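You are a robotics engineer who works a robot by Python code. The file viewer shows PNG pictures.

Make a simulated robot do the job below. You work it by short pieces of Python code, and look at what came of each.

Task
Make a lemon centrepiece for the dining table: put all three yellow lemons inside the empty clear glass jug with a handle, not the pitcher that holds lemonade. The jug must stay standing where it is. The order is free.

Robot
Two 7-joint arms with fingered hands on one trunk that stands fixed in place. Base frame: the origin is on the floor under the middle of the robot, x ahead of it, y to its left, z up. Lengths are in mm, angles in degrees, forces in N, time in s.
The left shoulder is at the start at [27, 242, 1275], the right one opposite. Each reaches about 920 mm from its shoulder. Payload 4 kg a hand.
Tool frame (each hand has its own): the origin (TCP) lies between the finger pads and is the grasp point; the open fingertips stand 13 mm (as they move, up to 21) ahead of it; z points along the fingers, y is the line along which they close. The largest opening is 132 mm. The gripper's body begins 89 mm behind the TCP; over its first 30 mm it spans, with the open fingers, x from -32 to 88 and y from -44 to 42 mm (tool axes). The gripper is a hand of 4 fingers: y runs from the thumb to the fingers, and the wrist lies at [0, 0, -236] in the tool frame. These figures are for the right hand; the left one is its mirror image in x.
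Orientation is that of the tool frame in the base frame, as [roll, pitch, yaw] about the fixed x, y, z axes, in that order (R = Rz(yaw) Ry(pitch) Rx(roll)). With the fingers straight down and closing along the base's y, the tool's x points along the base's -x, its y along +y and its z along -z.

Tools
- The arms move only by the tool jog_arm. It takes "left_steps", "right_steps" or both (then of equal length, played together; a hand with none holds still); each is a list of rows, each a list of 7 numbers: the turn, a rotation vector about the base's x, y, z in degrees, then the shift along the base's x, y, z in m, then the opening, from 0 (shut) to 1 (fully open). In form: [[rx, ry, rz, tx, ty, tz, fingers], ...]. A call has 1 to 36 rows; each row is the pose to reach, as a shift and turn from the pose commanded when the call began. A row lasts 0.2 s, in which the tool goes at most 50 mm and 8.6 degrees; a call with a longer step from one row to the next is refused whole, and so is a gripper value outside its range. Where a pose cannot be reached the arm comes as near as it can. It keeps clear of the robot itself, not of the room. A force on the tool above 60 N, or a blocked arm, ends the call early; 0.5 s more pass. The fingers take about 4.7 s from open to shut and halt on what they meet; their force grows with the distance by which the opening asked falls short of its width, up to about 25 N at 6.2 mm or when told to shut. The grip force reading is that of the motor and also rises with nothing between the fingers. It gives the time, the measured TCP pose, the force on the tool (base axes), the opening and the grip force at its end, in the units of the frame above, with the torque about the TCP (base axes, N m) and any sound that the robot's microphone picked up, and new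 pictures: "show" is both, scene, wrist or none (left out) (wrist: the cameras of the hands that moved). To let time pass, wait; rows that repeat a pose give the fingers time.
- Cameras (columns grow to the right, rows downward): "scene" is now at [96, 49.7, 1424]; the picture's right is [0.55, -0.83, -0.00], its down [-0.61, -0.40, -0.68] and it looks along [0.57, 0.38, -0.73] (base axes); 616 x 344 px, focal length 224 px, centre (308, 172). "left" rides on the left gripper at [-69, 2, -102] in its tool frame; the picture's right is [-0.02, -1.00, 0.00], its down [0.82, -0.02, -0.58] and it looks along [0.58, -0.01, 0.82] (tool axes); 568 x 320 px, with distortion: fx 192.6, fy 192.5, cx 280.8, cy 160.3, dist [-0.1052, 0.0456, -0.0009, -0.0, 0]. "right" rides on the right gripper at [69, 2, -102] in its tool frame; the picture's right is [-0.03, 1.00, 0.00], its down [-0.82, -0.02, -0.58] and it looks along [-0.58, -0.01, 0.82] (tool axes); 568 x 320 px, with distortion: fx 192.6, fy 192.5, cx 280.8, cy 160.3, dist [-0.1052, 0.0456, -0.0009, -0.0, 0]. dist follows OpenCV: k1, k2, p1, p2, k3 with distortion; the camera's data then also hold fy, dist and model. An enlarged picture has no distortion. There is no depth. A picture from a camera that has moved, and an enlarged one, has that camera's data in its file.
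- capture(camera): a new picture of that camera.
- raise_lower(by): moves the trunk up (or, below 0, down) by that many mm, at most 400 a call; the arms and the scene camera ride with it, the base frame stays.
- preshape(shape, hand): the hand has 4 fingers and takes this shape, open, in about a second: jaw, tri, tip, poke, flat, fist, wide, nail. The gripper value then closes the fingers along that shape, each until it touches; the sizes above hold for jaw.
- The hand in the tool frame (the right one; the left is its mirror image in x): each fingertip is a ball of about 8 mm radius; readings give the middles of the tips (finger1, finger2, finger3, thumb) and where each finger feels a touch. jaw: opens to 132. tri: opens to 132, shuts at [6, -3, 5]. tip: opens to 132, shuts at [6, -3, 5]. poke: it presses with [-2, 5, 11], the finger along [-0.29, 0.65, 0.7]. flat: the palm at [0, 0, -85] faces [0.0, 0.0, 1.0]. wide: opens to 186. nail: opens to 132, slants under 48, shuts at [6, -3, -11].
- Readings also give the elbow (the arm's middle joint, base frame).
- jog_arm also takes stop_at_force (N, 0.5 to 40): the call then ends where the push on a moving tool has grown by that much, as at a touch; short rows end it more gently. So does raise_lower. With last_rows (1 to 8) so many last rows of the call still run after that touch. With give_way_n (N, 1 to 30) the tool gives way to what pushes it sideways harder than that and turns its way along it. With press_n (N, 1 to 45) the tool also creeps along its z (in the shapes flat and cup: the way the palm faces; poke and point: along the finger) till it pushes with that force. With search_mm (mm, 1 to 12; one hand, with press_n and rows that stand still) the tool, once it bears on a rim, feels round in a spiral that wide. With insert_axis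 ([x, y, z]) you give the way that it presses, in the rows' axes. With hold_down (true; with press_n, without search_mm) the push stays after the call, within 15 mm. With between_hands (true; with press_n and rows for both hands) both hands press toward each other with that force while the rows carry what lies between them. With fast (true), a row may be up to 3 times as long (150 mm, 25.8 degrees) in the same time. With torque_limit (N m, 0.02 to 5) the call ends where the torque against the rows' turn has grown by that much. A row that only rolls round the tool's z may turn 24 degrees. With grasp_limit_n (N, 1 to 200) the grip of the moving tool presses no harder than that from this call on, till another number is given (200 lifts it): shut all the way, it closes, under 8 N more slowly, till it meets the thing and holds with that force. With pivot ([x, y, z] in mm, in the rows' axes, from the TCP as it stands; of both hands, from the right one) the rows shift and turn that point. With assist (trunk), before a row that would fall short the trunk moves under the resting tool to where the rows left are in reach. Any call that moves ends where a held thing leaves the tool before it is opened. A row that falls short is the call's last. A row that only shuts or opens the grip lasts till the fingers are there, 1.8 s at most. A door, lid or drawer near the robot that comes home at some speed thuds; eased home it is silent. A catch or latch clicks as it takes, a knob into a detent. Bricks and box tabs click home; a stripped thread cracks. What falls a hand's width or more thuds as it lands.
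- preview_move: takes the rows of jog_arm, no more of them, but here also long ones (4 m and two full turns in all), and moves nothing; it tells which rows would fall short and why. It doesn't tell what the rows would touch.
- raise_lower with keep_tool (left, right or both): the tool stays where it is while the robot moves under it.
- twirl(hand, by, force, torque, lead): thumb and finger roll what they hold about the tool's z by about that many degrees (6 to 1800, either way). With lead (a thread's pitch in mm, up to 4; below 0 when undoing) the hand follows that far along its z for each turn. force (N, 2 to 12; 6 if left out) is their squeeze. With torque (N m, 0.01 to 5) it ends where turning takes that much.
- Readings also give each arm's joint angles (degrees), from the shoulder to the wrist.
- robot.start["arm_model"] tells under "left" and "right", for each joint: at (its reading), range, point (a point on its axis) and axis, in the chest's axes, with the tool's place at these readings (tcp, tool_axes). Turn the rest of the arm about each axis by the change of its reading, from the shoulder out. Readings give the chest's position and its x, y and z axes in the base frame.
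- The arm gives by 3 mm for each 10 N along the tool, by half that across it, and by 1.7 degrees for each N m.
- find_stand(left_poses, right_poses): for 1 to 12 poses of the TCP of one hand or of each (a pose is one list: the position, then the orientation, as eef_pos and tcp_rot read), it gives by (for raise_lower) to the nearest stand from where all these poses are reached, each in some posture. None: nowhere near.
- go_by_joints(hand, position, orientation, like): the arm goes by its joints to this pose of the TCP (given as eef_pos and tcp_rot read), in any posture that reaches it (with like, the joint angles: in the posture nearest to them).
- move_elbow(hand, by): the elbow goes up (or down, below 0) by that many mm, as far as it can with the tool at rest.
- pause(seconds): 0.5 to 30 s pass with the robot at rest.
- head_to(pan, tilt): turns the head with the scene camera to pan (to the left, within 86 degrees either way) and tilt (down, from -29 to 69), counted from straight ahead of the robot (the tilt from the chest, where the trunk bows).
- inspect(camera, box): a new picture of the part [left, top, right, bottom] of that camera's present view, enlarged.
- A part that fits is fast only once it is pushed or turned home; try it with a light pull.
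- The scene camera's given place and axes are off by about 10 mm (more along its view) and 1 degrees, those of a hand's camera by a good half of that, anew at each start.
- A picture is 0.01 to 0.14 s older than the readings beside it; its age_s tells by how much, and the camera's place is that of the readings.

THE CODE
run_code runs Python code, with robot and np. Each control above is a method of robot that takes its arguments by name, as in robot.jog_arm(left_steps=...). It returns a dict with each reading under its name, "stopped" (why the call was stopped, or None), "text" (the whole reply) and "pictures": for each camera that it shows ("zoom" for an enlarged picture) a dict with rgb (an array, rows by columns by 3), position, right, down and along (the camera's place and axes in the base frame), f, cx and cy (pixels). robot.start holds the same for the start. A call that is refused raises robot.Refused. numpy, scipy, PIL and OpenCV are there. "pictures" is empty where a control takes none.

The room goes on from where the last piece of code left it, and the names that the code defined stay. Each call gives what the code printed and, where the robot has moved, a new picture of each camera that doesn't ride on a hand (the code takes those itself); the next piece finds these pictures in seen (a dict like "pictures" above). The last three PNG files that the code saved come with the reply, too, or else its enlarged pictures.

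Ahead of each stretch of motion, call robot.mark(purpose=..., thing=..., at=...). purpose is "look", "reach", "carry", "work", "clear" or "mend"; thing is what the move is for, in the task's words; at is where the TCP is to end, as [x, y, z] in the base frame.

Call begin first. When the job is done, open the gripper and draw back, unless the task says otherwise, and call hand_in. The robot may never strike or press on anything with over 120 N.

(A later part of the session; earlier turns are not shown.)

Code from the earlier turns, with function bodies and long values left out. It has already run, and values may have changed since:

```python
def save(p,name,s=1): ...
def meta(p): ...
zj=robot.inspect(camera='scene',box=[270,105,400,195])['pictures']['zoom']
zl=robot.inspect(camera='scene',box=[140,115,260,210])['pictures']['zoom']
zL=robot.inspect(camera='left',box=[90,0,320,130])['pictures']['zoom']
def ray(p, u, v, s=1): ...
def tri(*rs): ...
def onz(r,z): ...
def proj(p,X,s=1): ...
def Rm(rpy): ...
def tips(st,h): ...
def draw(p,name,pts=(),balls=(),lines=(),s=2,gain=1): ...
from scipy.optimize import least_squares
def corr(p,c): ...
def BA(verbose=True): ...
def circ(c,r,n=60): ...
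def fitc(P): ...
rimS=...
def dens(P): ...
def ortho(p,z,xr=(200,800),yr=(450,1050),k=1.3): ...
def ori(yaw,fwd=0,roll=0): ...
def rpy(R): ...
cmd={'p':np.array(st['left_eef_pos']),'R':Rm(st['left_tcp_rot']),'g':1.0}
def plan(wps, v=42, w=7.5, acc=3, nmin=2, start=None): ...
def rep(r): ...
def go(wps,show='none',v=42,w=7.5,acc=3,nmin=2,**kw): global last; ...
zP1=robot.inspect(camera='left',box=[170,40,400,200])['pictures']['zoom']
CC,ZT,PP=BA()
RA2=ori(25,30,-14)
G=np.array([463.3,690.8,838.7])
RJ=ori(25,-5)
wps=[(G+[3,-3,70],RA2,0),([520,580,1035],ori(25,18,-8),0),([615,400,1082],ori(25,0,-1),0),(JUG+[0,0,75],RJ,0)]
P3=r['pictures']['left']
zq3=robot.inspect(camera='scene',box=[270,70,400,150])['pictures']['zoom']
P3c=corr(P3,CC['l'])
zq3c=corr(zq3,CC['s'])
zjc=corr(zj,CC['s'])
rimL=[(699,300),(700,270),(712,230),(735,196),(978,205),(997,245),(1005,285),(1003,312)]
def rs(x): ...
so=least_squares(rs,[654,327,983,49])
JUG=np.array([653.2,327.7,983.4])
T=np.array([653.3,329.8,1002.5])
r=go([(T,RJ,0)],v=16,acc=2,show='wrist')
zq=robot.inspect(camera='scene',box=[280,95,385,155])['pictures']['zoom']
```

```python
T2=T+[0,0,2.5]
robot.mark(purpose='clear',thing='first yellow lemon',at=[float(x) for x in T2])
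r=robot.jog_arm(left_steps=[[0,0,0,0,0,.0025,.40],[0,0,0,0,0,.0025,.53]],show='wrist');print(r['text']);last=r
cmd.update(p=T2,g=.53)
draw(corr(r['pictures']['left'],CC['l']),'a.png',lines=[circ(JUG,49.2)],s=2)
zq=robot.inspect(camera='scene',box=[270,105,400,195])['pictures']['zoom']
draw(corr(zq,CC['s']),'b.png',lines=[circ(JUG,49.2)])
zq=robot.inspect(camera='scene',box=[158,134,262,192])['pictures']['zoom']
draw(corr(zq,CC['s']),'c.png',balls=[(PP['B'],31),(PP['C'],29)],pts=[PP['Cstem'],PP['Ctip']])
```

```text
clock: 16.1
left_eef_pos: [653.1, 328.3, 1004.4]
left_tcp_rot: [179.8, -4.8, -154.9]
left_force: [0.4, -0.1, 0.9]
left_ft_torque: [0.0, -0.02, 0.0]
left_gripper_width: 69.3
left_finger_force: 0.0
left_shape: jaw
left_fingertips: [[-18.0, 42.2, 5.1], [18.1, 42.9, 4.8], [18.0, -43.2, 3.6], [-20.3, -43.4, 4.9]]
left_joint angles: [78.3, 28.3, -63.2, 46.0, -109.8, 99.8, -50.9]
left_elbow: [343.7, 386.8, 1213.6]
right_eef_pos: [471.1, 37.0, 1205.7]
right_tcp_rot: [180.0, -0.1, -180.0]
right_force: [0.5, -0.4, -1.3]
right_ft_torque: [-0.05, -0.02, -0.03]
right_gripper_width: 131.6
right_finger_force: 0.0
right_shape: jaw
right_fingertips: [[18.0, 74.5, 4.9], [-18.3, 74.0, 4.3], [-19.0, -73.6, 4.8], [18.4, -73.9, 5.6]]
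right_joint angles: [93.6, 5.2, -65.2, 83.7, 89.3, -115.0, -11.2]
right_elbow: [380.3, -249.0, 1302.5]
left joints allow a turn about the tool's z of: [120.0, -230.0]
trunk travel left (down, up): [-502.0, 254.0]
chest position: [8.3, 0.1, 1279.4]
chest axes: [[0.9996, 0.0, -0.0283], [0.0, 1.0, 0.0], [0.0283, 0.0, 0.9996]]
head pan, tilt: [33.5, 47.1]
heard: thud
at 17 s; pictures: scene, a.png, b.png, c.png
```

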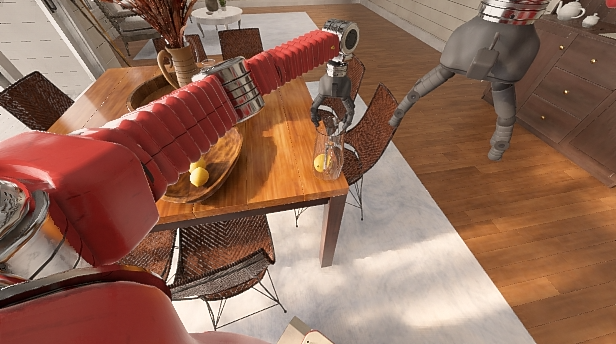

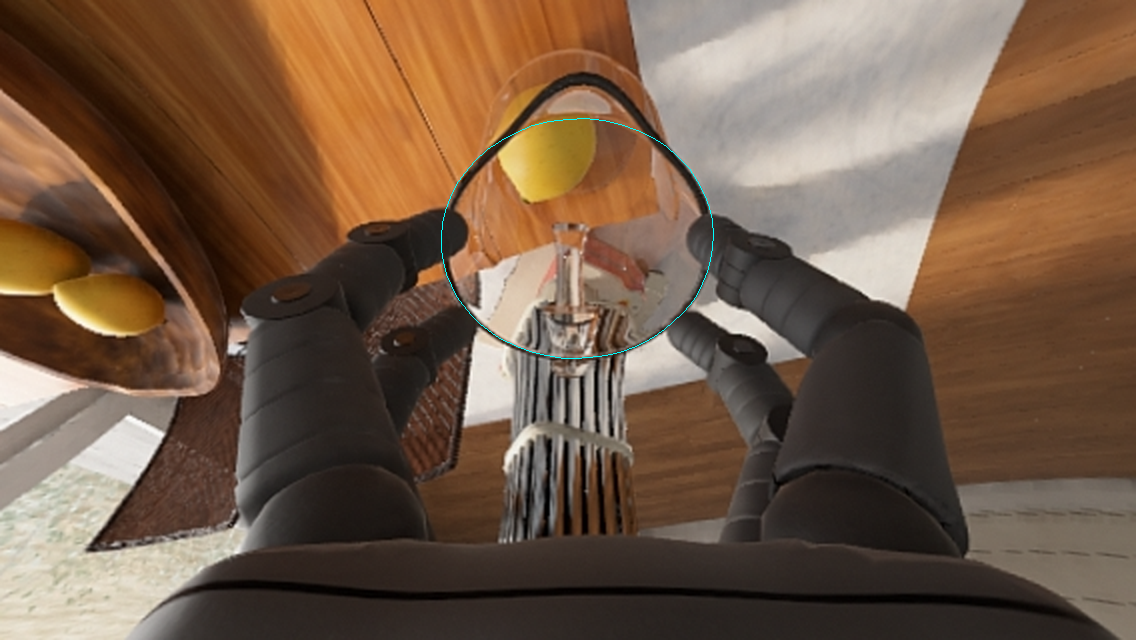

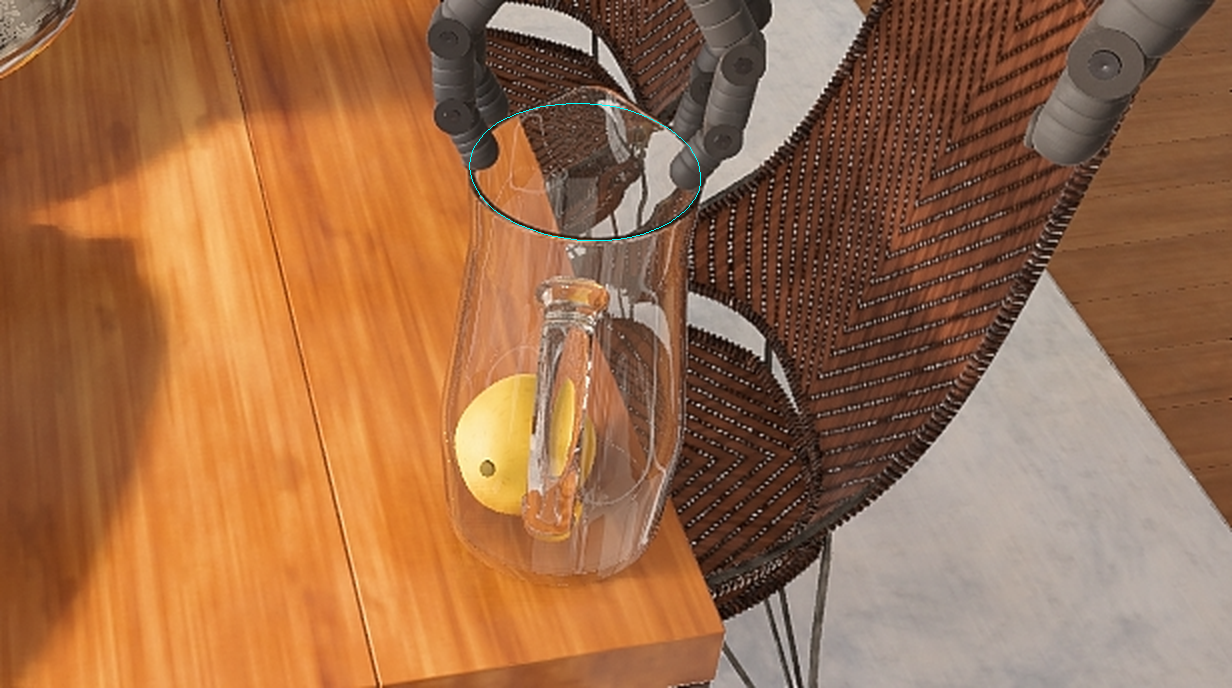

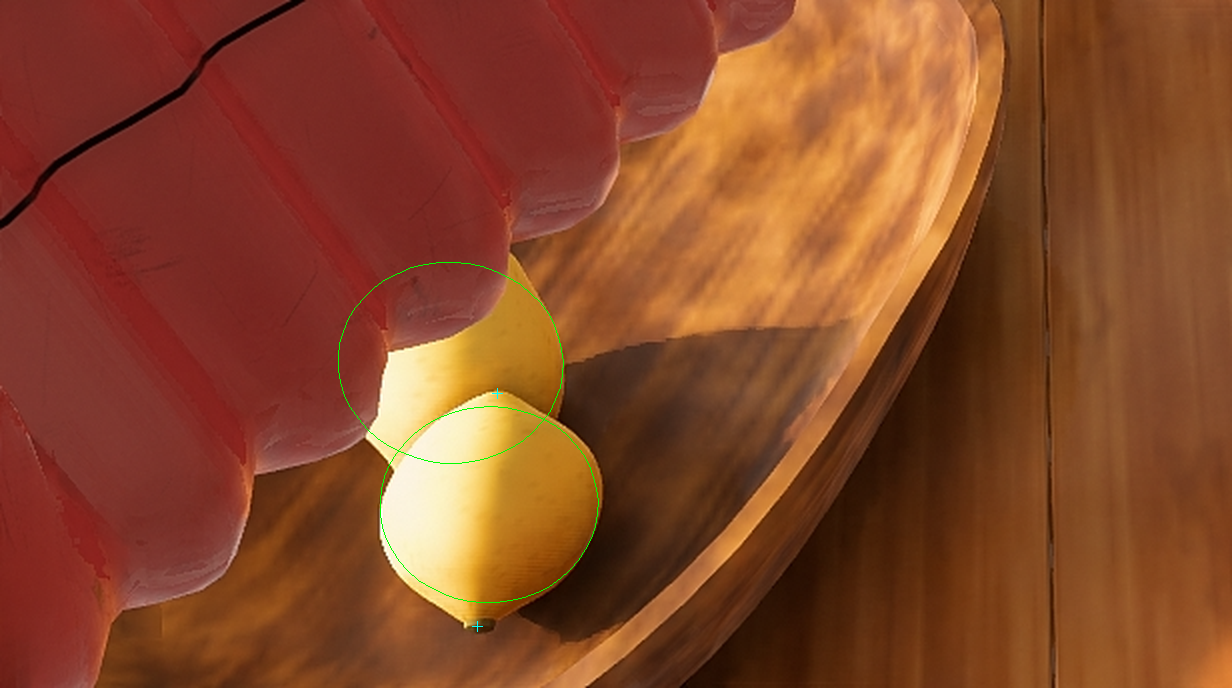

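```python
RC=ori(48,0,-8);GC=np.array([332.,659,831.5])
robot.mark(purpose='reach',thing='second yellow lemon',at=[float(x) for x in GC])
wps=[(T2+[-3,4,40],RJ,.53),([560,440,1055],ori(31,-3,-2),.53),([375,635,985],ori(46,0,-7),.53),(GC-RC[:,2]*65,RC,.53)]
print(robot.preview_move(left_steps=plan(wps+[(GC,RC,.53)],v=40))['text'])
r=go(wps,v=40,show='wrist');r5=r
zP5=robot.inspect(camera='left',box=[150,10,410,200])['pictures']['zoom']
draw(corr(zP5,CC['l']),'a.png',balls=[(PP['B'],31),(PP['C'],29)]+[(GC+RC@np.array(t),8) for t in r['left_fingertips']],pts=[PP['Cstem'],PP['Ctip']],s=2)
```

```text
every row is in reach
left fingertips at the last pose, as now bent (base frame): [[312.0, 699.0, 820.0], [287.0, 673.0, 820.0], [351.0, 616.0, 832.0], [375.0, 643.0, 832.0]]
17 rows
clock: 20.4
left_eef_pos: [322.7, 663.7, 895.9]
left_tcp_rot: [-172.2, 0.0, -131.9]
left_force: [0.5, 1.0, -0.1]
left_ft_torque: [-0.03, 0.02, -0.03]
left_gripper_width: 69.6
left_finger_force: 0.0
left_shape: jaw
left_fingertips: [[-18.0, 43.1, 5.4], [18.1, 42.9, 4.8], [18.0, -43.2, 3.6], [-20.3, -43.4, 4.9]]
left_joint angles: [39.8, 96.4, -70.1, 85.7, -73.7, 54.6, -58.3]
left_elbow: [30.8, 596.0, 1288.3]
right_eef_pos: [470.8, 37.0, 1205.9]
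right_tcp_rot: [180.0, -0.1, -180.0]
right_force: [-0.2, -0.4, -0.1]
right_ft_torque: [0.02, -0.03, -0.02]
right_gripper_width: 131.6
right_finger_force: 0.1
right_shape: jaw
right_fingertips: [[18.0, 74.5, 4.9], [-18.3, 74.0, 4.3], [-19.0, -73.6, 4.8], [18.4, -73.9, 5.6]]
right_joint angles: [93.6, 5.2, -65.2, 83.7, 89.3, -115.0, -11.2]
right_elbow: [380.3, -249.0, 1302.5]
left joints allow a turn about the tool's z of: [110.0, -230.0]
trunk travel left (down, up): [-502.0, 254.0]
chest position: [8.2, -0.1, 1279.5]
chest axes: [[0.9996, 0.0, -0.0279], [0.0, 1.0, 0.0], [0.0279, 0.0, 0.9996]]
head pan, tilt: [33.5, 47.1]
at 20 s; pictures: scene, a.png
```

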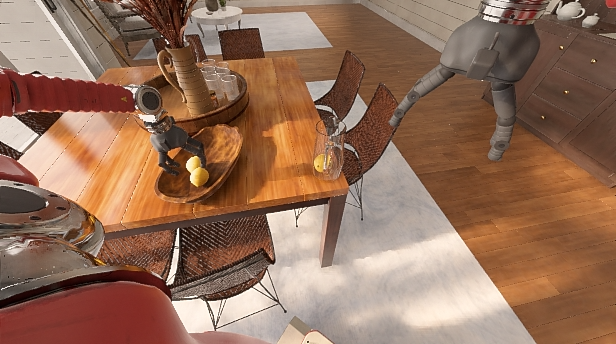

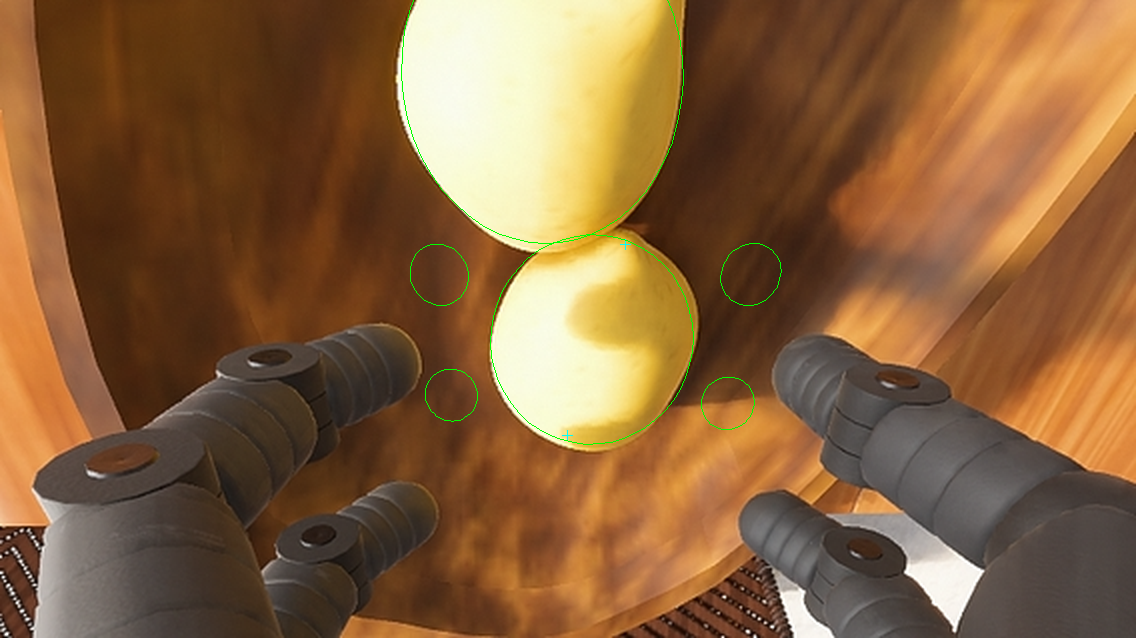

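```python
GC=np.array([333.8,659.5,832])
robot.mark(purpose='reach',thing='second yellow lemon',at=[float(x) for x in GC])
rows=plan([(GC,RC,.50)],v=20,acc=2)
rows+=[rows[-1][:6]+[0.],rows[-1][:6]+[0.]]
r=robot.jog_arm(left_steps=rows,grasp_limit_n=12,show='wrist');rep(r);last=r;print(r['text'][-200:])
cmd.update(p=GC,R=RC,g=0)
draw(corr(r['pictures']['left'],CC['l']),'a.png',balls=[(PP['B'],31),(PP['C'],29)],s=2)
```

```text
{'stopped': None, 'clock': 23.6, 'left_eef_pos': [331.8, 658.8, 829.8], 'left_tcp_rot': [-172.2, 0.0, -131.9], 'left_force': [0.1, -0.8, 0.2], 'left_mean force': [0.19, -0.22, -0.25], 'left_ft_torque': [0.0, -0.01, -0.01], 'left_gripper_width': 41.7, 'left_finger_force': 11.8, 'left_shape': 'jaw', 'left_fingertips': [[-18.1, 25.4, 5.3], [17.8, 28.6, 5.3], [17.7, -25.0, 3.7], [-18.6, -28.7, 5.5]], 'left_touch': [[-15.7, 22.2, 2.8], [15.5, 24.0, 4.5], [16.1, -20.6, 3.0], [-15.1, -23.6, 4.5]], 'left_joint angles': [36.6, 89.1, -72.2, 79.5, -74.7, 49.1, -59.3], 'left_elbow': [58.8, 595.6, 1251.8], 'chest position': [8.4, 0.1, 1279.5]}
 -230.0]
trunk travel left (down, up): [-502.0, 254.0]
chest position: [8.4, 0.1, 1279.5]
chest axes: [[0.9996, 0.0, -0.028], [0.0, 1.0, -0.0002], [0.028, 0.0002, 0.9996]]
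head pan, tilt: [33.5, 47.1]
at 24 s; pictures: scene, a.png
```

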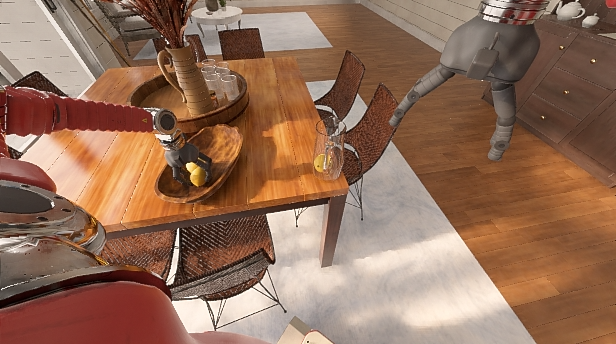

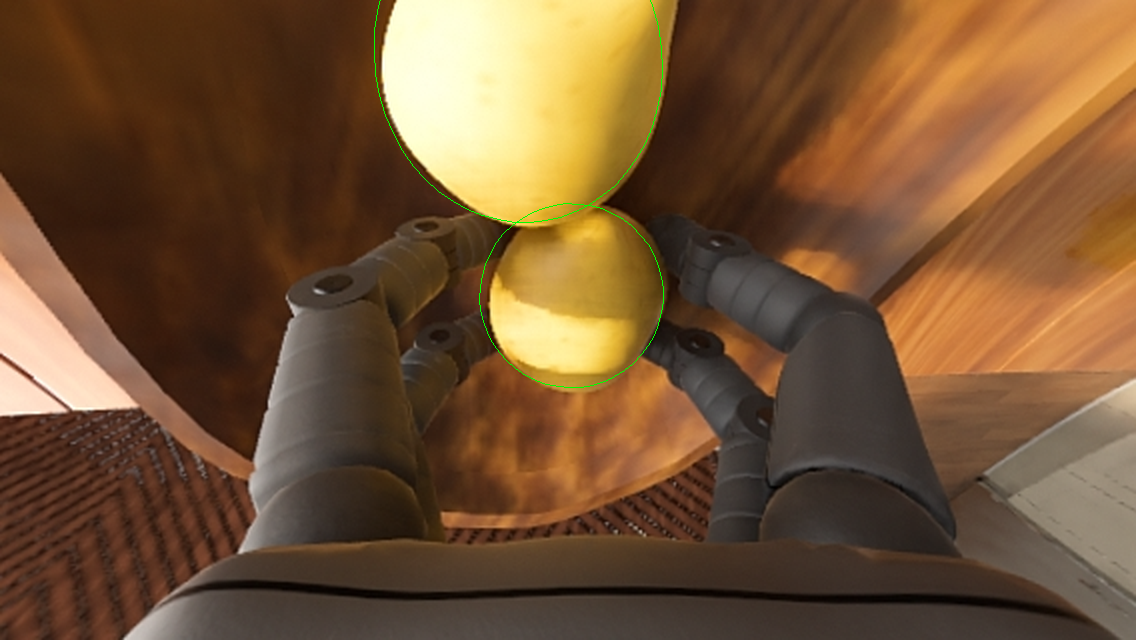

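```python
RJ2=ori(33,6);T=np.array([653.3,329.3,1004.])
robot.mark(purpose='carry',thing='second yellow lemon into the glass jug',at=[float(x) for x in T])
wps=[(GC+[-3,-4,60],RC,0),([420,565,1025],ori(44,2,-6),0),([600,382,1088],ori(35,5,-1),0),(T+[-2,2,58],RJ2,0),(T+[0,0,35],RJ2,0),(T,RJ2,0)]
rows=plan(wps,v=40,acc=5);print(np.array(rows)[-9:,3:6]*1000+cmd['p']-T)
pv=robot.preview_move(left_steps=rows)['text'];print(pv)
assert pv.startswith('every')
r=go(wps,v=40,acc=5,show='wrist');r6=r
P6=corr(r['pictures']['left'],CC['l'])
draw(P6,'a.png',lines=[circ(JUG,49.2)],balls=[(PP['B'],31)],s=2)
zq6=corr(robot.inspect(camera='scene',box=[280,95,385,155])['pictures']['zoom'],CC['s'])
draw(zq6,'b.png',lines=[circ(JUG,49.2)])
```

```text
[[-116.19  116.21   74.68]
 [ -88.53   88.14   80.84]
 [ -60.5    59.91   83.85]
 [ -32.43   31.99   80.19]
 [  -7.62    7.55   66.76]
 [  -0.14    0.14   40.69]
 [   0.      0.     19.15]
 [   0.      0.      5.59]
 [   0.      0.      0.  ]]
every row is in reach
left fingertips at the last pose, as now bent (base frame): [[653.0, 360.0, 1000.0], [622.0, 343.0, 997.0], [651.0, 298.0, 998.0], [684.0, 315.0, 1001.0]]
21 rows
clock: 28.3
left_eef_pos: [653.3, 328.5, 1002.4]
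left_tcp_rot: [-180.0, 5.7, -147.1]
left_force: [0.6, 0.7, -1.5]
left_ft_torque: [0.03, 0.01, 0.01]
left_gripper_width: 41.6
left_finger_force: 11.4
left_shape: jaw
left_fingertips: [[-18.1, 25.4, 5.3], [18.2, 29.6, 5.1], [17.7, -25.0, 3.7], [-18.6, -28.7, 5.5]]
left_touch: [[-15.8, 22.4, 2.6], [15.7, 23.8, 4.7], [15.8, -21.4, 3.1], [-16.0, -24.7, 4.3]]
left_joint angles: [74.8, 35.2, -64.3, 64.1, -114.3, 94.6, -33.2]
left_elbow: [324.5, 424.8, 1201.9]
right_eef_pos: [471.3, 37.1, 1205.7]
right_tcp_rot: [180.0, -0.1, -180.0]
right_force: [0.1, -1.3, -0.6]
right_ft_torque: [-0.01, -0.03, -0.02]
right_gripper_width: 131.6
right_finger_force: 0.0
right_shape: jaw
right_fingertips: [[18.0, 74.5, 4.9], [-18.3, 74.0, 4.3], [-19.0, -73.6, 4.8], [18.4, -73.9, 5.6]]
right_joint angles: [93.5, 5.3, -65.3, 83.8, 89.3, -115.0, -11.2]
right_elbow: [380.3, -249.0, 1302.5]
left joints allow a turn about the tool's z of: [140.0, -220.0]
trunk travel left (down, up): [-502.0, 254.0]
chest position: [9.2, -0.5, 1279.9]
chest axes: [[0.9996, 0.0, -0.0282], [0.0, 1.0, -0.0001], [0.0282, 0.0001, 0.9996]]
head pan, tilt: [33.5, 47.1]
at 28 s; pictures: scene, a.png, b.png
```

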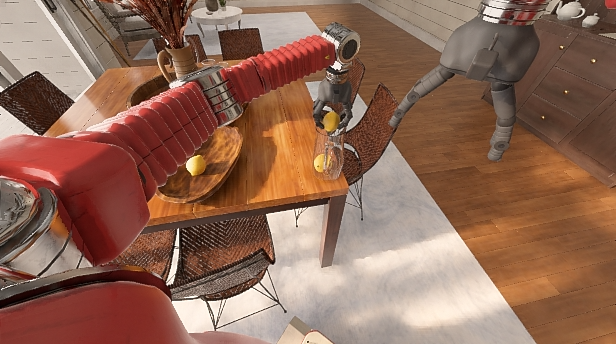

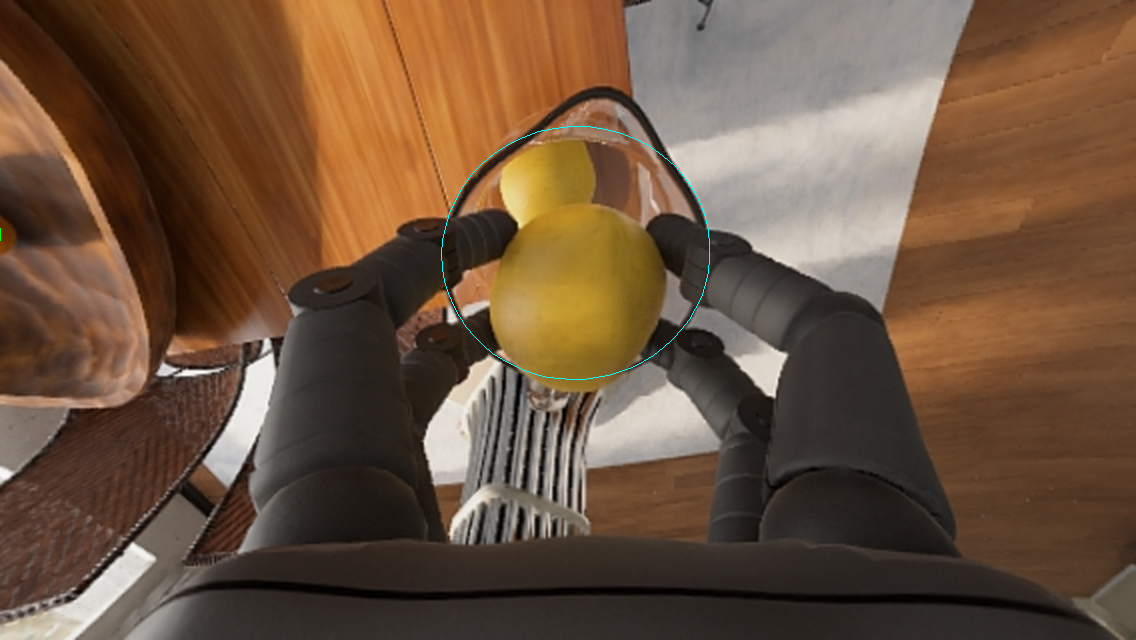

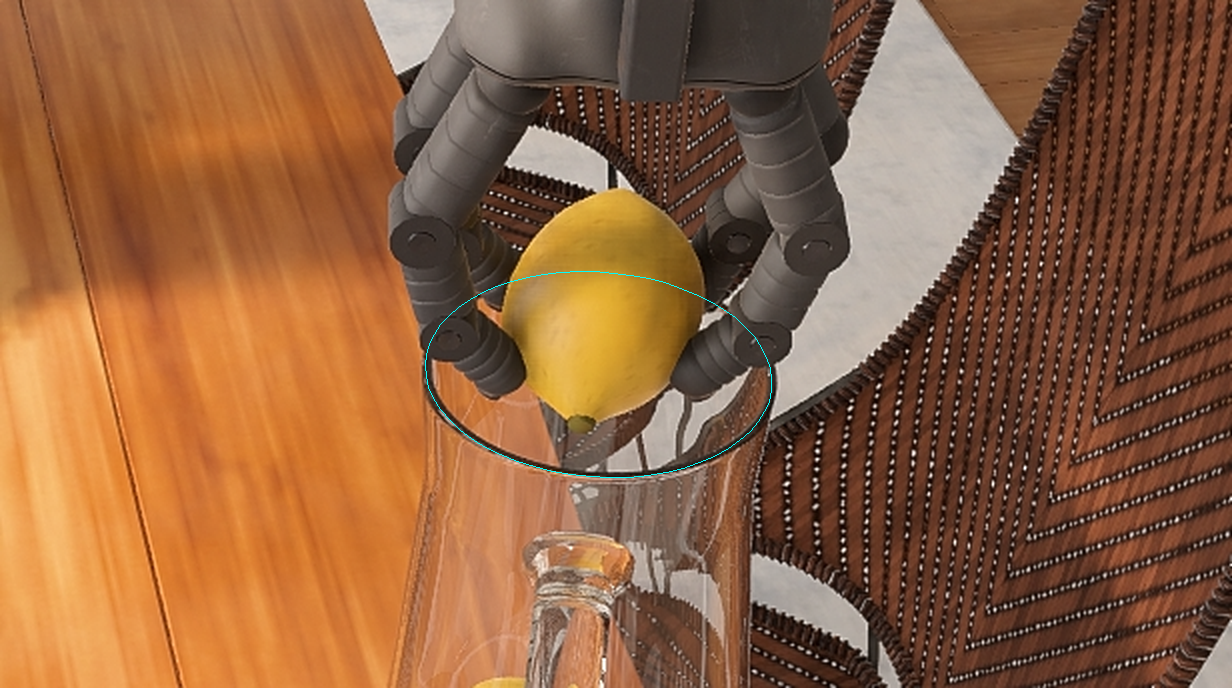

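```python
robot.mark(purpose='clear',thing='second yellow lemon',at=[float(x) for x in T])
r=robot.jog_arm(left_steps=[[0,0,0,0,0,.001,.35],[0,0,0,0,0,.001,.48]],show='wrist');print(r['text']);last=r
cmd.update(p=T+[0,0,1],g=.48)
draw(corr(r['pictures']['left'],CC['l']),'a.png',lines=[circ(JUG,49.2)],s=2)
zq=robot.inspect(camera='scene',box=[270,105,400,195])['pictures']['zoom']
draw(corr(zq,CC['s']),'b.png',lines=[circ(JUG,49.2)])
zq=robot.inspect(camera='scene',box=[158,134,262,192])['pictures']['zoom']
Btip=tri(ray(corr(zl,CC['s']),616,291,2),ray(corr(zL,CC['l']),480,290,2),ray(corr(zP1,CC['l']),350,418,2));print(Btip,Btip[0]-PP['B'])
draw(corr(zq,CC['s']),'c.png',balls=[(PP['B'],31)],pts=[Btip[0]])
```

```text
clock: 29.7
left_eef_pos: [651.8, 326.8, 1005.0]
left_tcp_rot: [-179.9, 6.0, -147.1]
left_force: [-0.2, 0.0, -0.5]
left_ft_torque: [0.0, 0.02, 0.0]
left_gripper_width: 64.3
left_finger_force: 0.1
left_shape: jaw
left_fingertips: [[-17.3, 39.8, 5.0], [17.4, 40.4, 4.0], [17.7, -40.1, 5.1], [-18.4, -41.7, 4.5]]
left_joint angles: [75.0, 35.1, -64.3, 64.0, -114.3, 94.7, -33.2]
left_elbow: [320.7, 423.9, 1200.8]
right_eef_pos: [471.2, 37.1, 1205.7]
right_tcp_rot: [180.0, -0.1, -180.0]
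right_force: [-0.1, -0.7, 0.3]
right_ft_torque: [-0.03, 0.0, 0.0]
right_gripper_width: 131.6
right_finger_force: 0.1
right_shape: jaw
right_fingertips: [[18.0, 74.5, 4.9], [-18.3, 74.0, 4.3], [-19.0, -73.6, 4.8], [18.4, -73.9, 5.6]]
right_joint angles: [93.5, 5.3, -65.3, 83.8, 89.3, -115.0, -11.2]
right_elbow: [380.3, -249.0, 1302.5]
left joints allow a turn about the tool's z of: [140.0, -220.0]
trunk travel left (down, up): [-502.0, 254.0]
chest position: [9.1, -0.5, 1279.9]
chest axes: [[0.9996, 0.0, -0.0281], [0.0, 1.0, -0.0001], [0.0281, 0.0001, 0.9996]]
head pan, tilt: [33.5, 47.1]
heard: thud
(array([390.4, 716.3, 857.6]), [0.6, 2.9, 2.4]) [27.92  2.87 23.28]
at 30 s; pictures: scene, a.png, b.png, c.png
```

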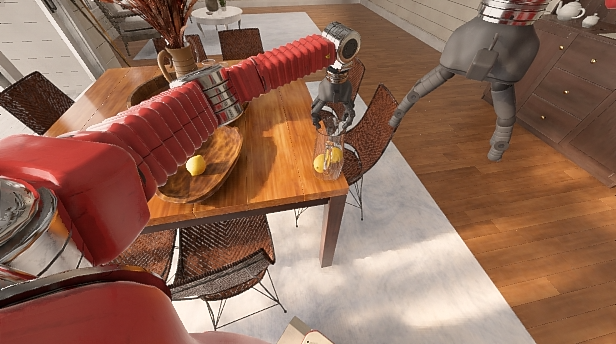

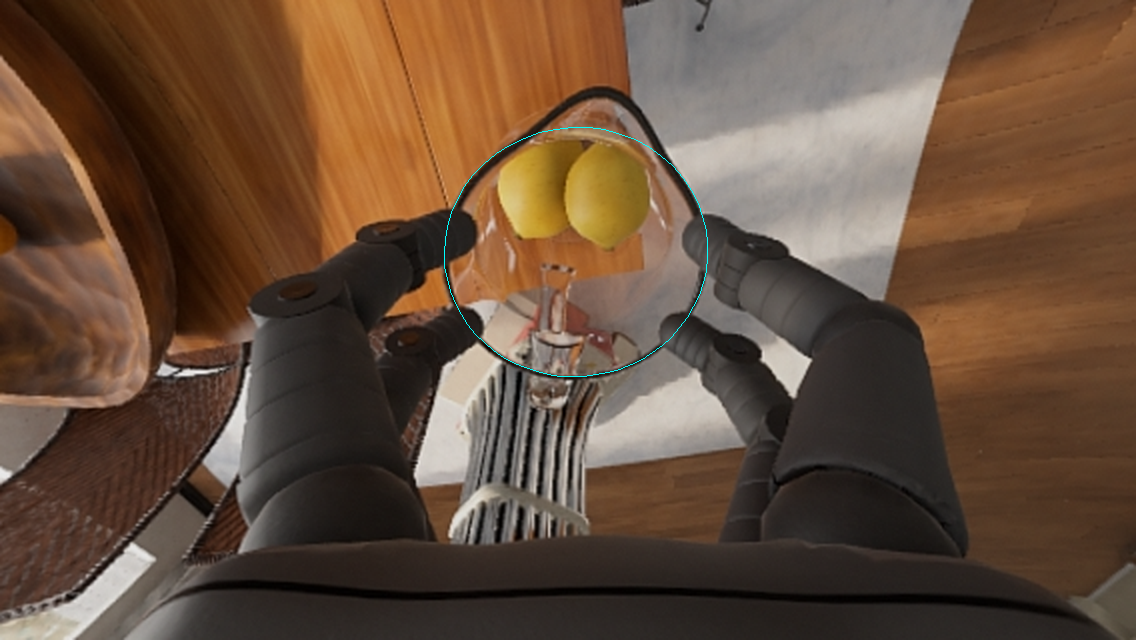

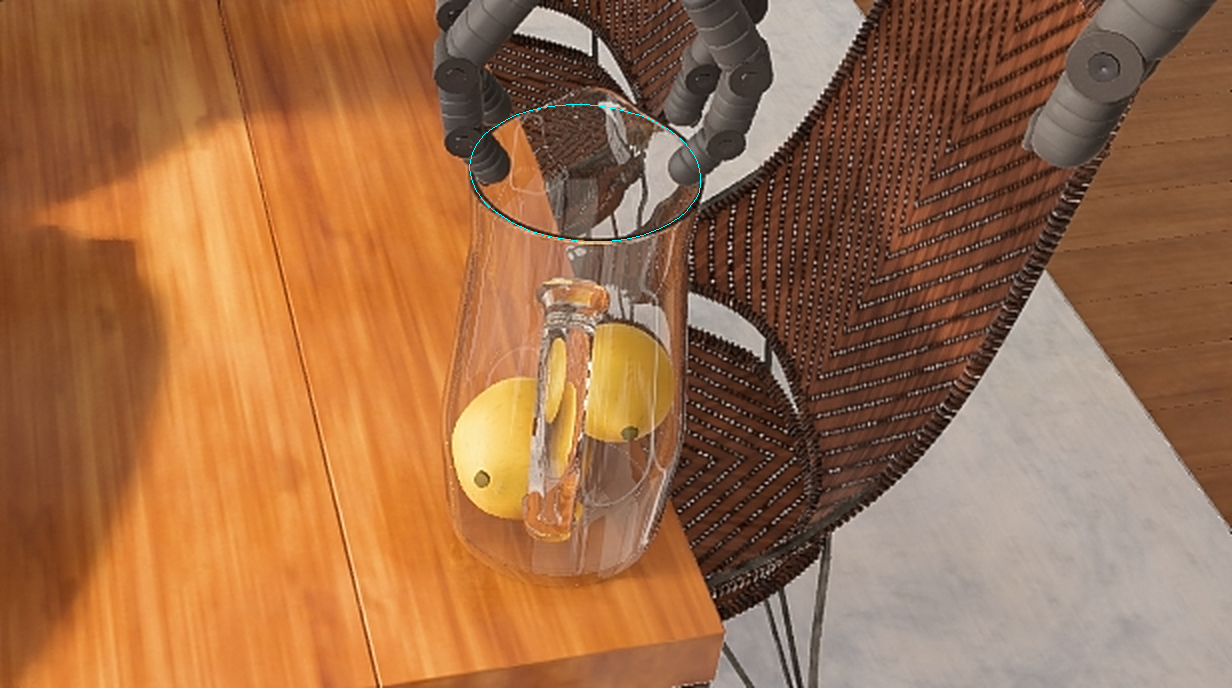

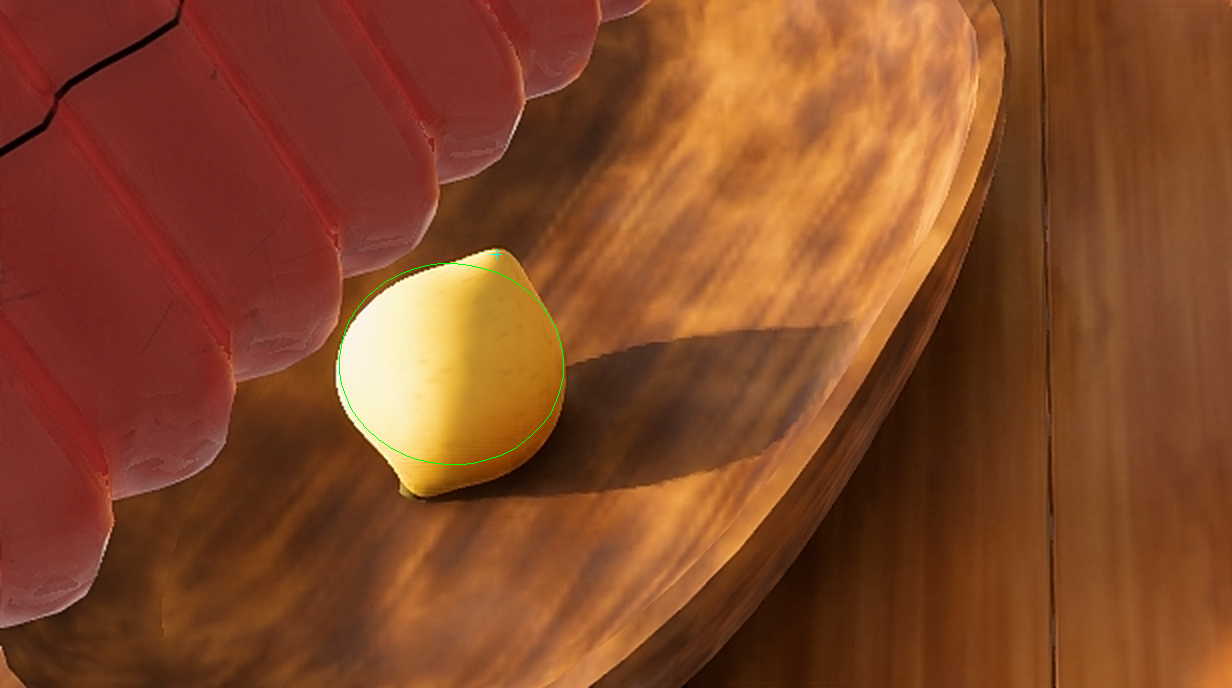

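```python
RB=ori(11,0,0);GB=np.array([361.5,713.5,834.5])
robot.mark(purpose='reach',thing='third yellow lemon',at=[float(x) for x in GB])
wps=[(cmd['p']+[-3,4,40],RJ2,.5),([570,450,1055],ori(27,4),.54),([400,675,985],ori(13,0),.54),(GB+[0,0,65],RB,.54)]
pv=robot.preview_move(left_steps=plan(wps+[(GB,RB,.54)],v=40))['text'];print(pv);assert pv.startswith('every')
r=go(wps,v=40,show='wrist');r7=r
zP7=corr(robot.inspect(camera='left',box=[150,10,410,200])['pictures']['zoom'],CC['l'])
draw(zP7,'a.png',balls=[([360.5,713,832],31)]+[(GB+RB@np.array(t),8) for t in r['left_fingertips']],pts=[Btip[0]],s=2)
zq7=corr(robot.inspect(camera='scene',box=[158,134,262,192])['pictures']['zoom'],CC['s'])
draw(zq7,'b.png',balls=[([360.5,713,832],31)])
```

```text
every row is in reach
left fingertips at the last pose, as now bent (base frame): [[370.0, 755.0, 829.0], [335.0, 749.0, 829.0], [350.0, 670.0, 829.0], [386.0, 676.0, 829.0]]
18 rows
clock: 33.7
left_eef_pos: [361.5, 711.7, 900.5]
left_tcp_rot: [-179.9, 0.3, -168.9]
left_force: [-0.7, 0.2, -0.6]
left_ft_torque: [-0.02, 0.01, 0.04]
left_gripper_width: 70.4
left_finger_force: 0.0
left_shape: jaw
left_fingertips: [[-18.0, 43.4, 5.7], [18.6, 43.3, 4.8], [17.6, -43.0, 4.0], [-17.8, -43.7, 5.7]]
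left_joint angles: [46.8, 85.7, -66.1, 70.2, -85.6, 69.2, -96.0]
left_elbow: [73.4, 593.3, 1246.1]
right_eef_pos: [470.9, 37.1, 1205.9]
right_tcp_rot: [180.0, -0.1, -180.0]
right_force: [-1.4, 0.0, 0.1]
right_ft_torque: [0.0, -0.02, 0.0]
right_gripper_width: 131.6
right_finger_force: 0.1
right_shape: jaw
right_fingertips: [[18.0, 74.5, 4.9], [-18.3, 74.0, 4.3], [-19.0, -73.6, 4.8], [18.4, -73.9, 5.6]]
right_joint angles: [93.5, 5.3, -65.3, 83.8, 89.3, -115.0, -11.2]
right_elbow: [380.3, -249.0, 1302.5]
left joints allow a turn about the tool's z of: [70.0, -260.0]
trunk travel left (down, up): [-502.0, 254.0]
chest position: [8.7, -0.5, 1279.9]
chest axes: [[0.9996, 0.0, -0.0278], [0.0, 1.0, -0.0001], [0.0278, 0.0001, 0.9996]]
head pan, tilt: [33.5, 47.1]
at 34 s; pictures: scene, a.png, b.png
```

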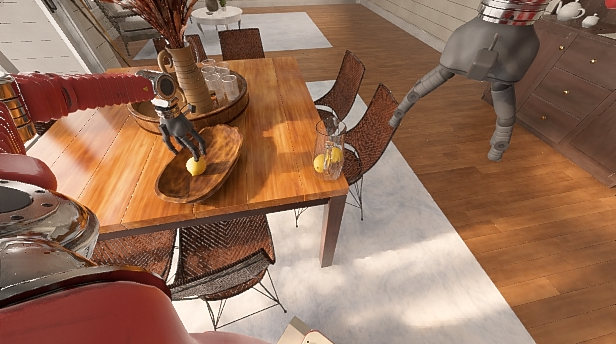

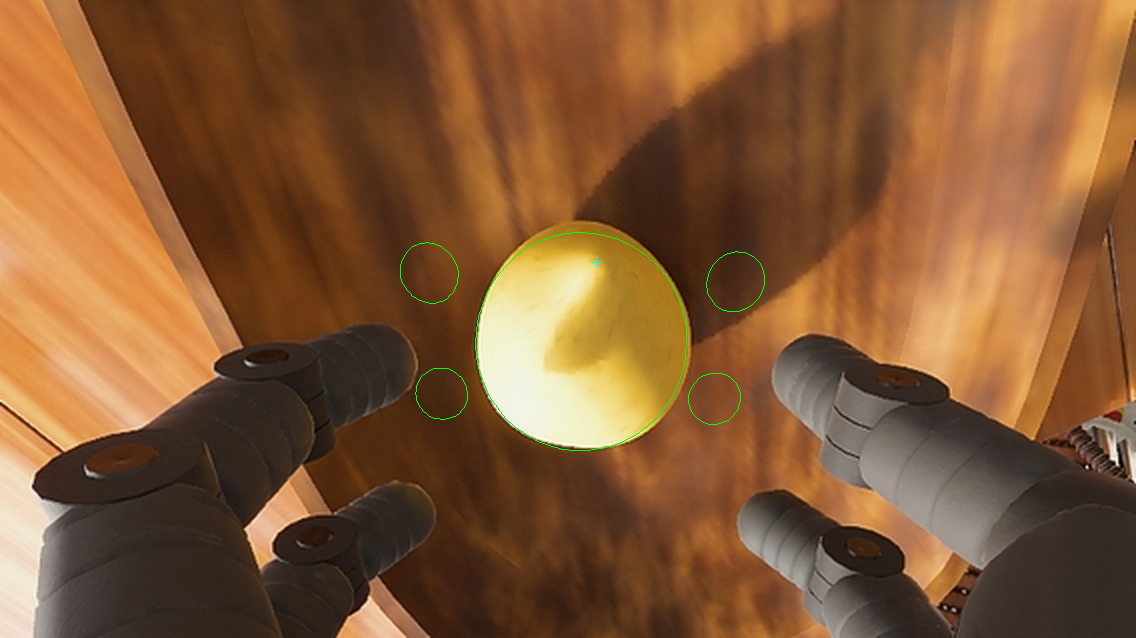

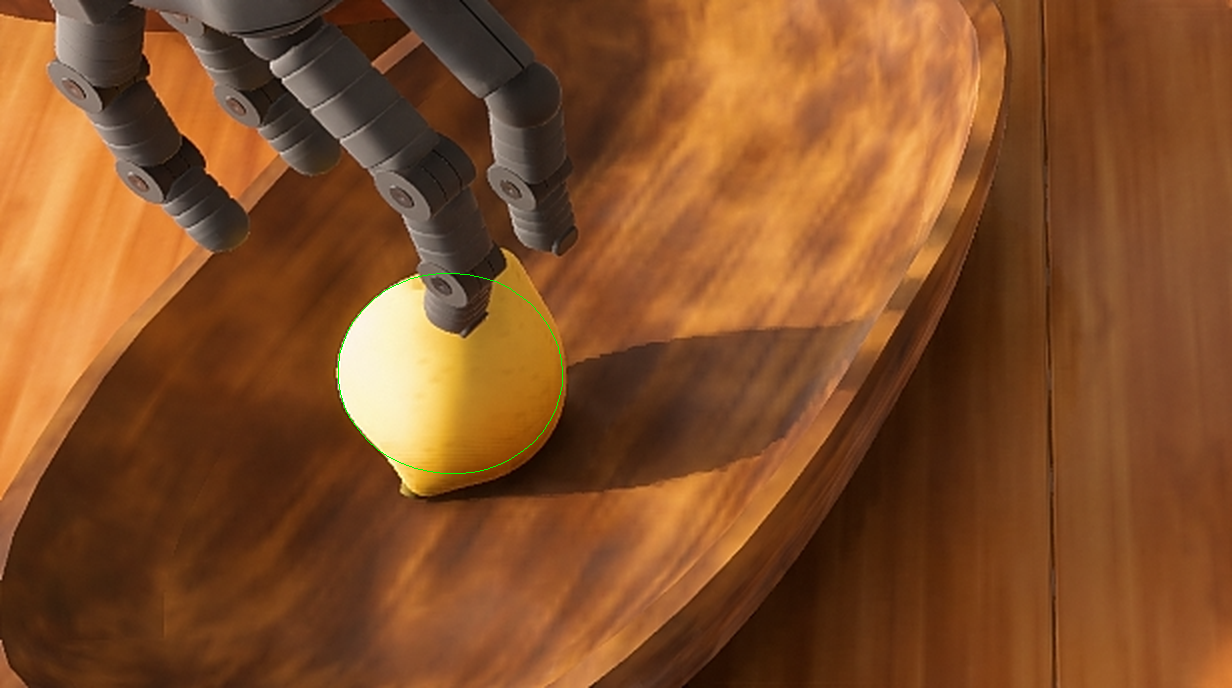

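```python
GB=np.array([363.,714,833.5])
robot.mark(purpose='reach',thing='third yellow lemon',at=[float(x) for x in GB])
rows=plan([(GB,RB,.52)],v=20,acc=2)
rows+=[rows[-1][:6]+[0.],rows[-1][:6]+[0.]]
r=robot.jog_arm(left_steps=rows,grasp_limit_n=12,show='wrist');rep(r);last=r;print(r['text'][-100:])
cmd.update(p=GB,R=RB,g=0)
draw(corr(r['pictures']['left'],CC['l']),'a.png',balls=[(r['left_eef_pos'],31)],s=2)
```

```text
{'stopped': None, 'clock': 36.8, 'left_eef_pos': [361.5, 711.7, 833.0], 'left_tcp_rot': [-179.9, 0.3, -168.9], 'left_force': [0.1, -0.1, -0.6], 'left_mean force': [0.06, 0.04, 0.42], 'left_ft_torque': [0.01, 0.01, 0.01], 'left_gripper_width': 44.5, 'left_finger_force': 11.4, 'left_shape': 'jaw', 'left_fingertips': [[-17.7, 28.6, 3.4], [18.1, 31.1, 5.1], [18.3, -31.3, 5.8], [-18.8, -28.5, 5.3]], 'left_touch': [[-16.3, 24.7, 4.2], [17.1, 26.0, 5.1], [16.1, -25.9, 4.9], [-14.2, -24.0, 3.1]], 'left_joint angles': [42.3, 79.5, -68.0, 62.8, -84.6, 62.4, -98.8], 'left_elbow': [99.3, 586.7, 1215.4], 'chest position': [8.8, -0.3, 1279.9]}
[[0.9996, 0.0, -0.0279], [0.0, 1.0, -0.0003], [0.0279, 0.0003, 0.9996]]
head pan, tilt: [33.5, 47.1]
at 37 s; pictures: scene, a.png
```

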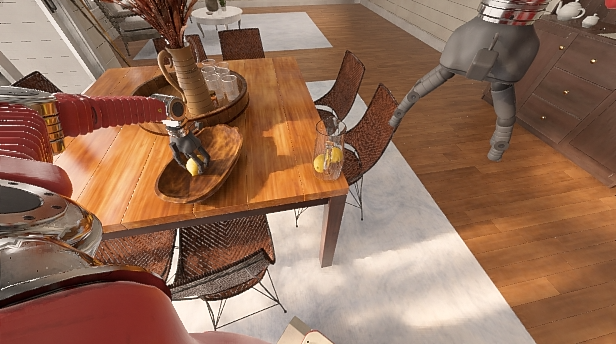

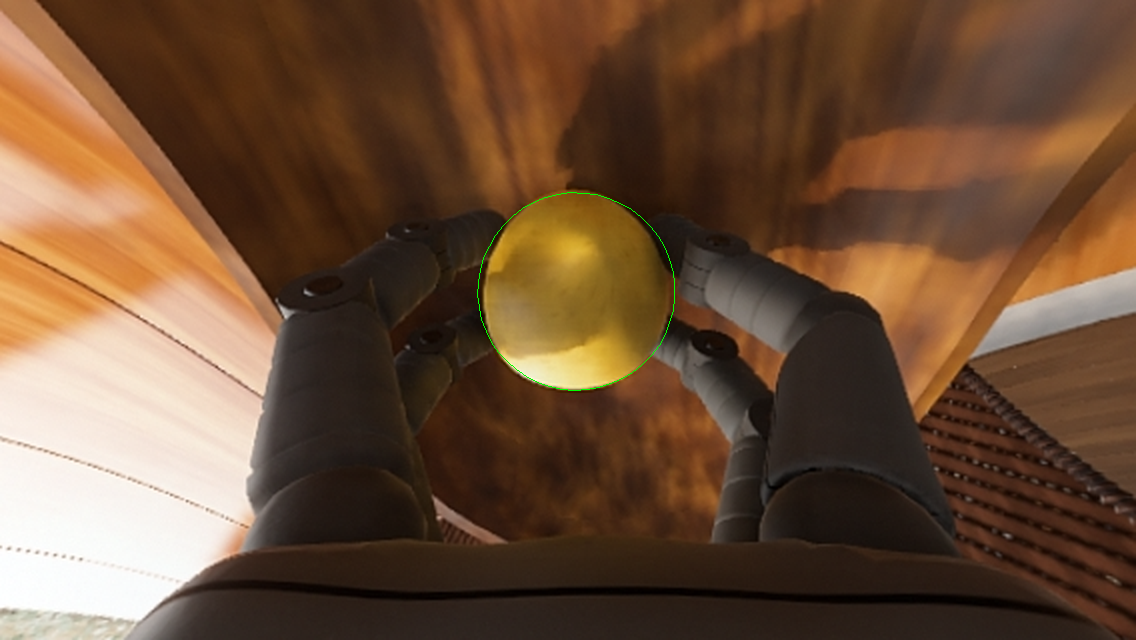

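```python
RJ3=ori(15,2);T=np.array([653.3,329.3,1003.])
robot.mark(purpose='carry',thing='third yellow lemon into the glass jug',at=[float(x) for x in T])
wps=[(GB+[1,-3,60],RB,0),([445,600,1025],ori(12,1),0),([602,386,1088],RJ3,0),(T+[-2,2,58],RJ3,0),(T+[0,0,35],RJ3,0),(T,RJ3,0)]
rows=plan(wps,v=40,acc=5)
pv=robot.preview_move(left_steps=rows)['text'];print(pv)
assert pv.startswith('every')
r=go(wps,v=40,acc=5,show='wrist')
draw(corr(r['pictures']['left'],CC['l']),'a.png',lines=[circ(JUG,49.2)],s=2)
zq8=corr(robot.inspect(camera='scene',box=[280,95,385,155])['pictures']['zoom'],CC['s'])
draw(zq8,'b.png',lines=[circ(JUG,49.2)])
```

```text
every row is in reach
left fingertips at the last pose, as now bent (base frame): [[662.0, 361.0, 999.0], [627.0, 354.0, 997.0], [643.0, 294.0, 997.0], [678.0, 307.0, 998.0]]
22 rows
clock: 41.7
left_eef_pos: [650.4, 328.8, 1002.0]
left_tcp_rot: [-180.0, 1.9, -165.2]
left_force: [-1.1, 0.3, -1.4]
left_ft_torque: [-0.01, 0.01, 0.02]
left_gripper_width: 44.3
left_finger_force: 12.2
left_shape: jaw
left_fingertips: [[-17.7, 28.6, 3.4], [18.1, 31.1, 5.1], [18.3, -31.3, 5.8], [-18.8, -28.5, 5.3]]
left_touch: [[-16.4, 24.4, 4.1], [17.0, 26.4, 5.5], [16.5, -25.6, 4.7], [-15.1, -23.4, 2.6]]
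left_joint angles: [75.7, 33.8, -64.2, 59.2, -111.2, 95.7, -54.2]
left_elbow: [328.9, 414.5, 1204.9]
right_eef_pos: [471.2, 37.2, 1205.7]
right_tcp_rot: [180.0, -0.1, -180.0]
right_force: [-0.1, 0.1, 0.0]
right_ft_torque: [0.0, -0.02, 0.01]
right_gripper_width: 131.6
right_finger_force: 0.0
right_shape: jaw
right_fingertips: [[18.0, 74.5, 4.9], [-18.3, 74.0, 4.3], [-19.0, -73.6, 4.8], [18.4, -73.9, 5.6]]
right_joint angles: [93.6, 5.2, -65.2, 83.7, 89.3, -115.0, -11.2]
right_elbow: [380.3, -249.0, 1302.5]
left joints allow a turn about the tool's z of: [120.0, -240.0]
trunk travel left (down, up): [-502.0, 254.0]
chest position: [7.9, 0.2, 1279.2]
chest axes: [[0.9996, 0.0, -0.0283], [0.0, 1.0, -0.0001], [0.0283, 0.0001, 0.9996]]
head pan, tilt: [33.5, 47.1]
at 42 s; pictures: scene, a.png, b.png
```

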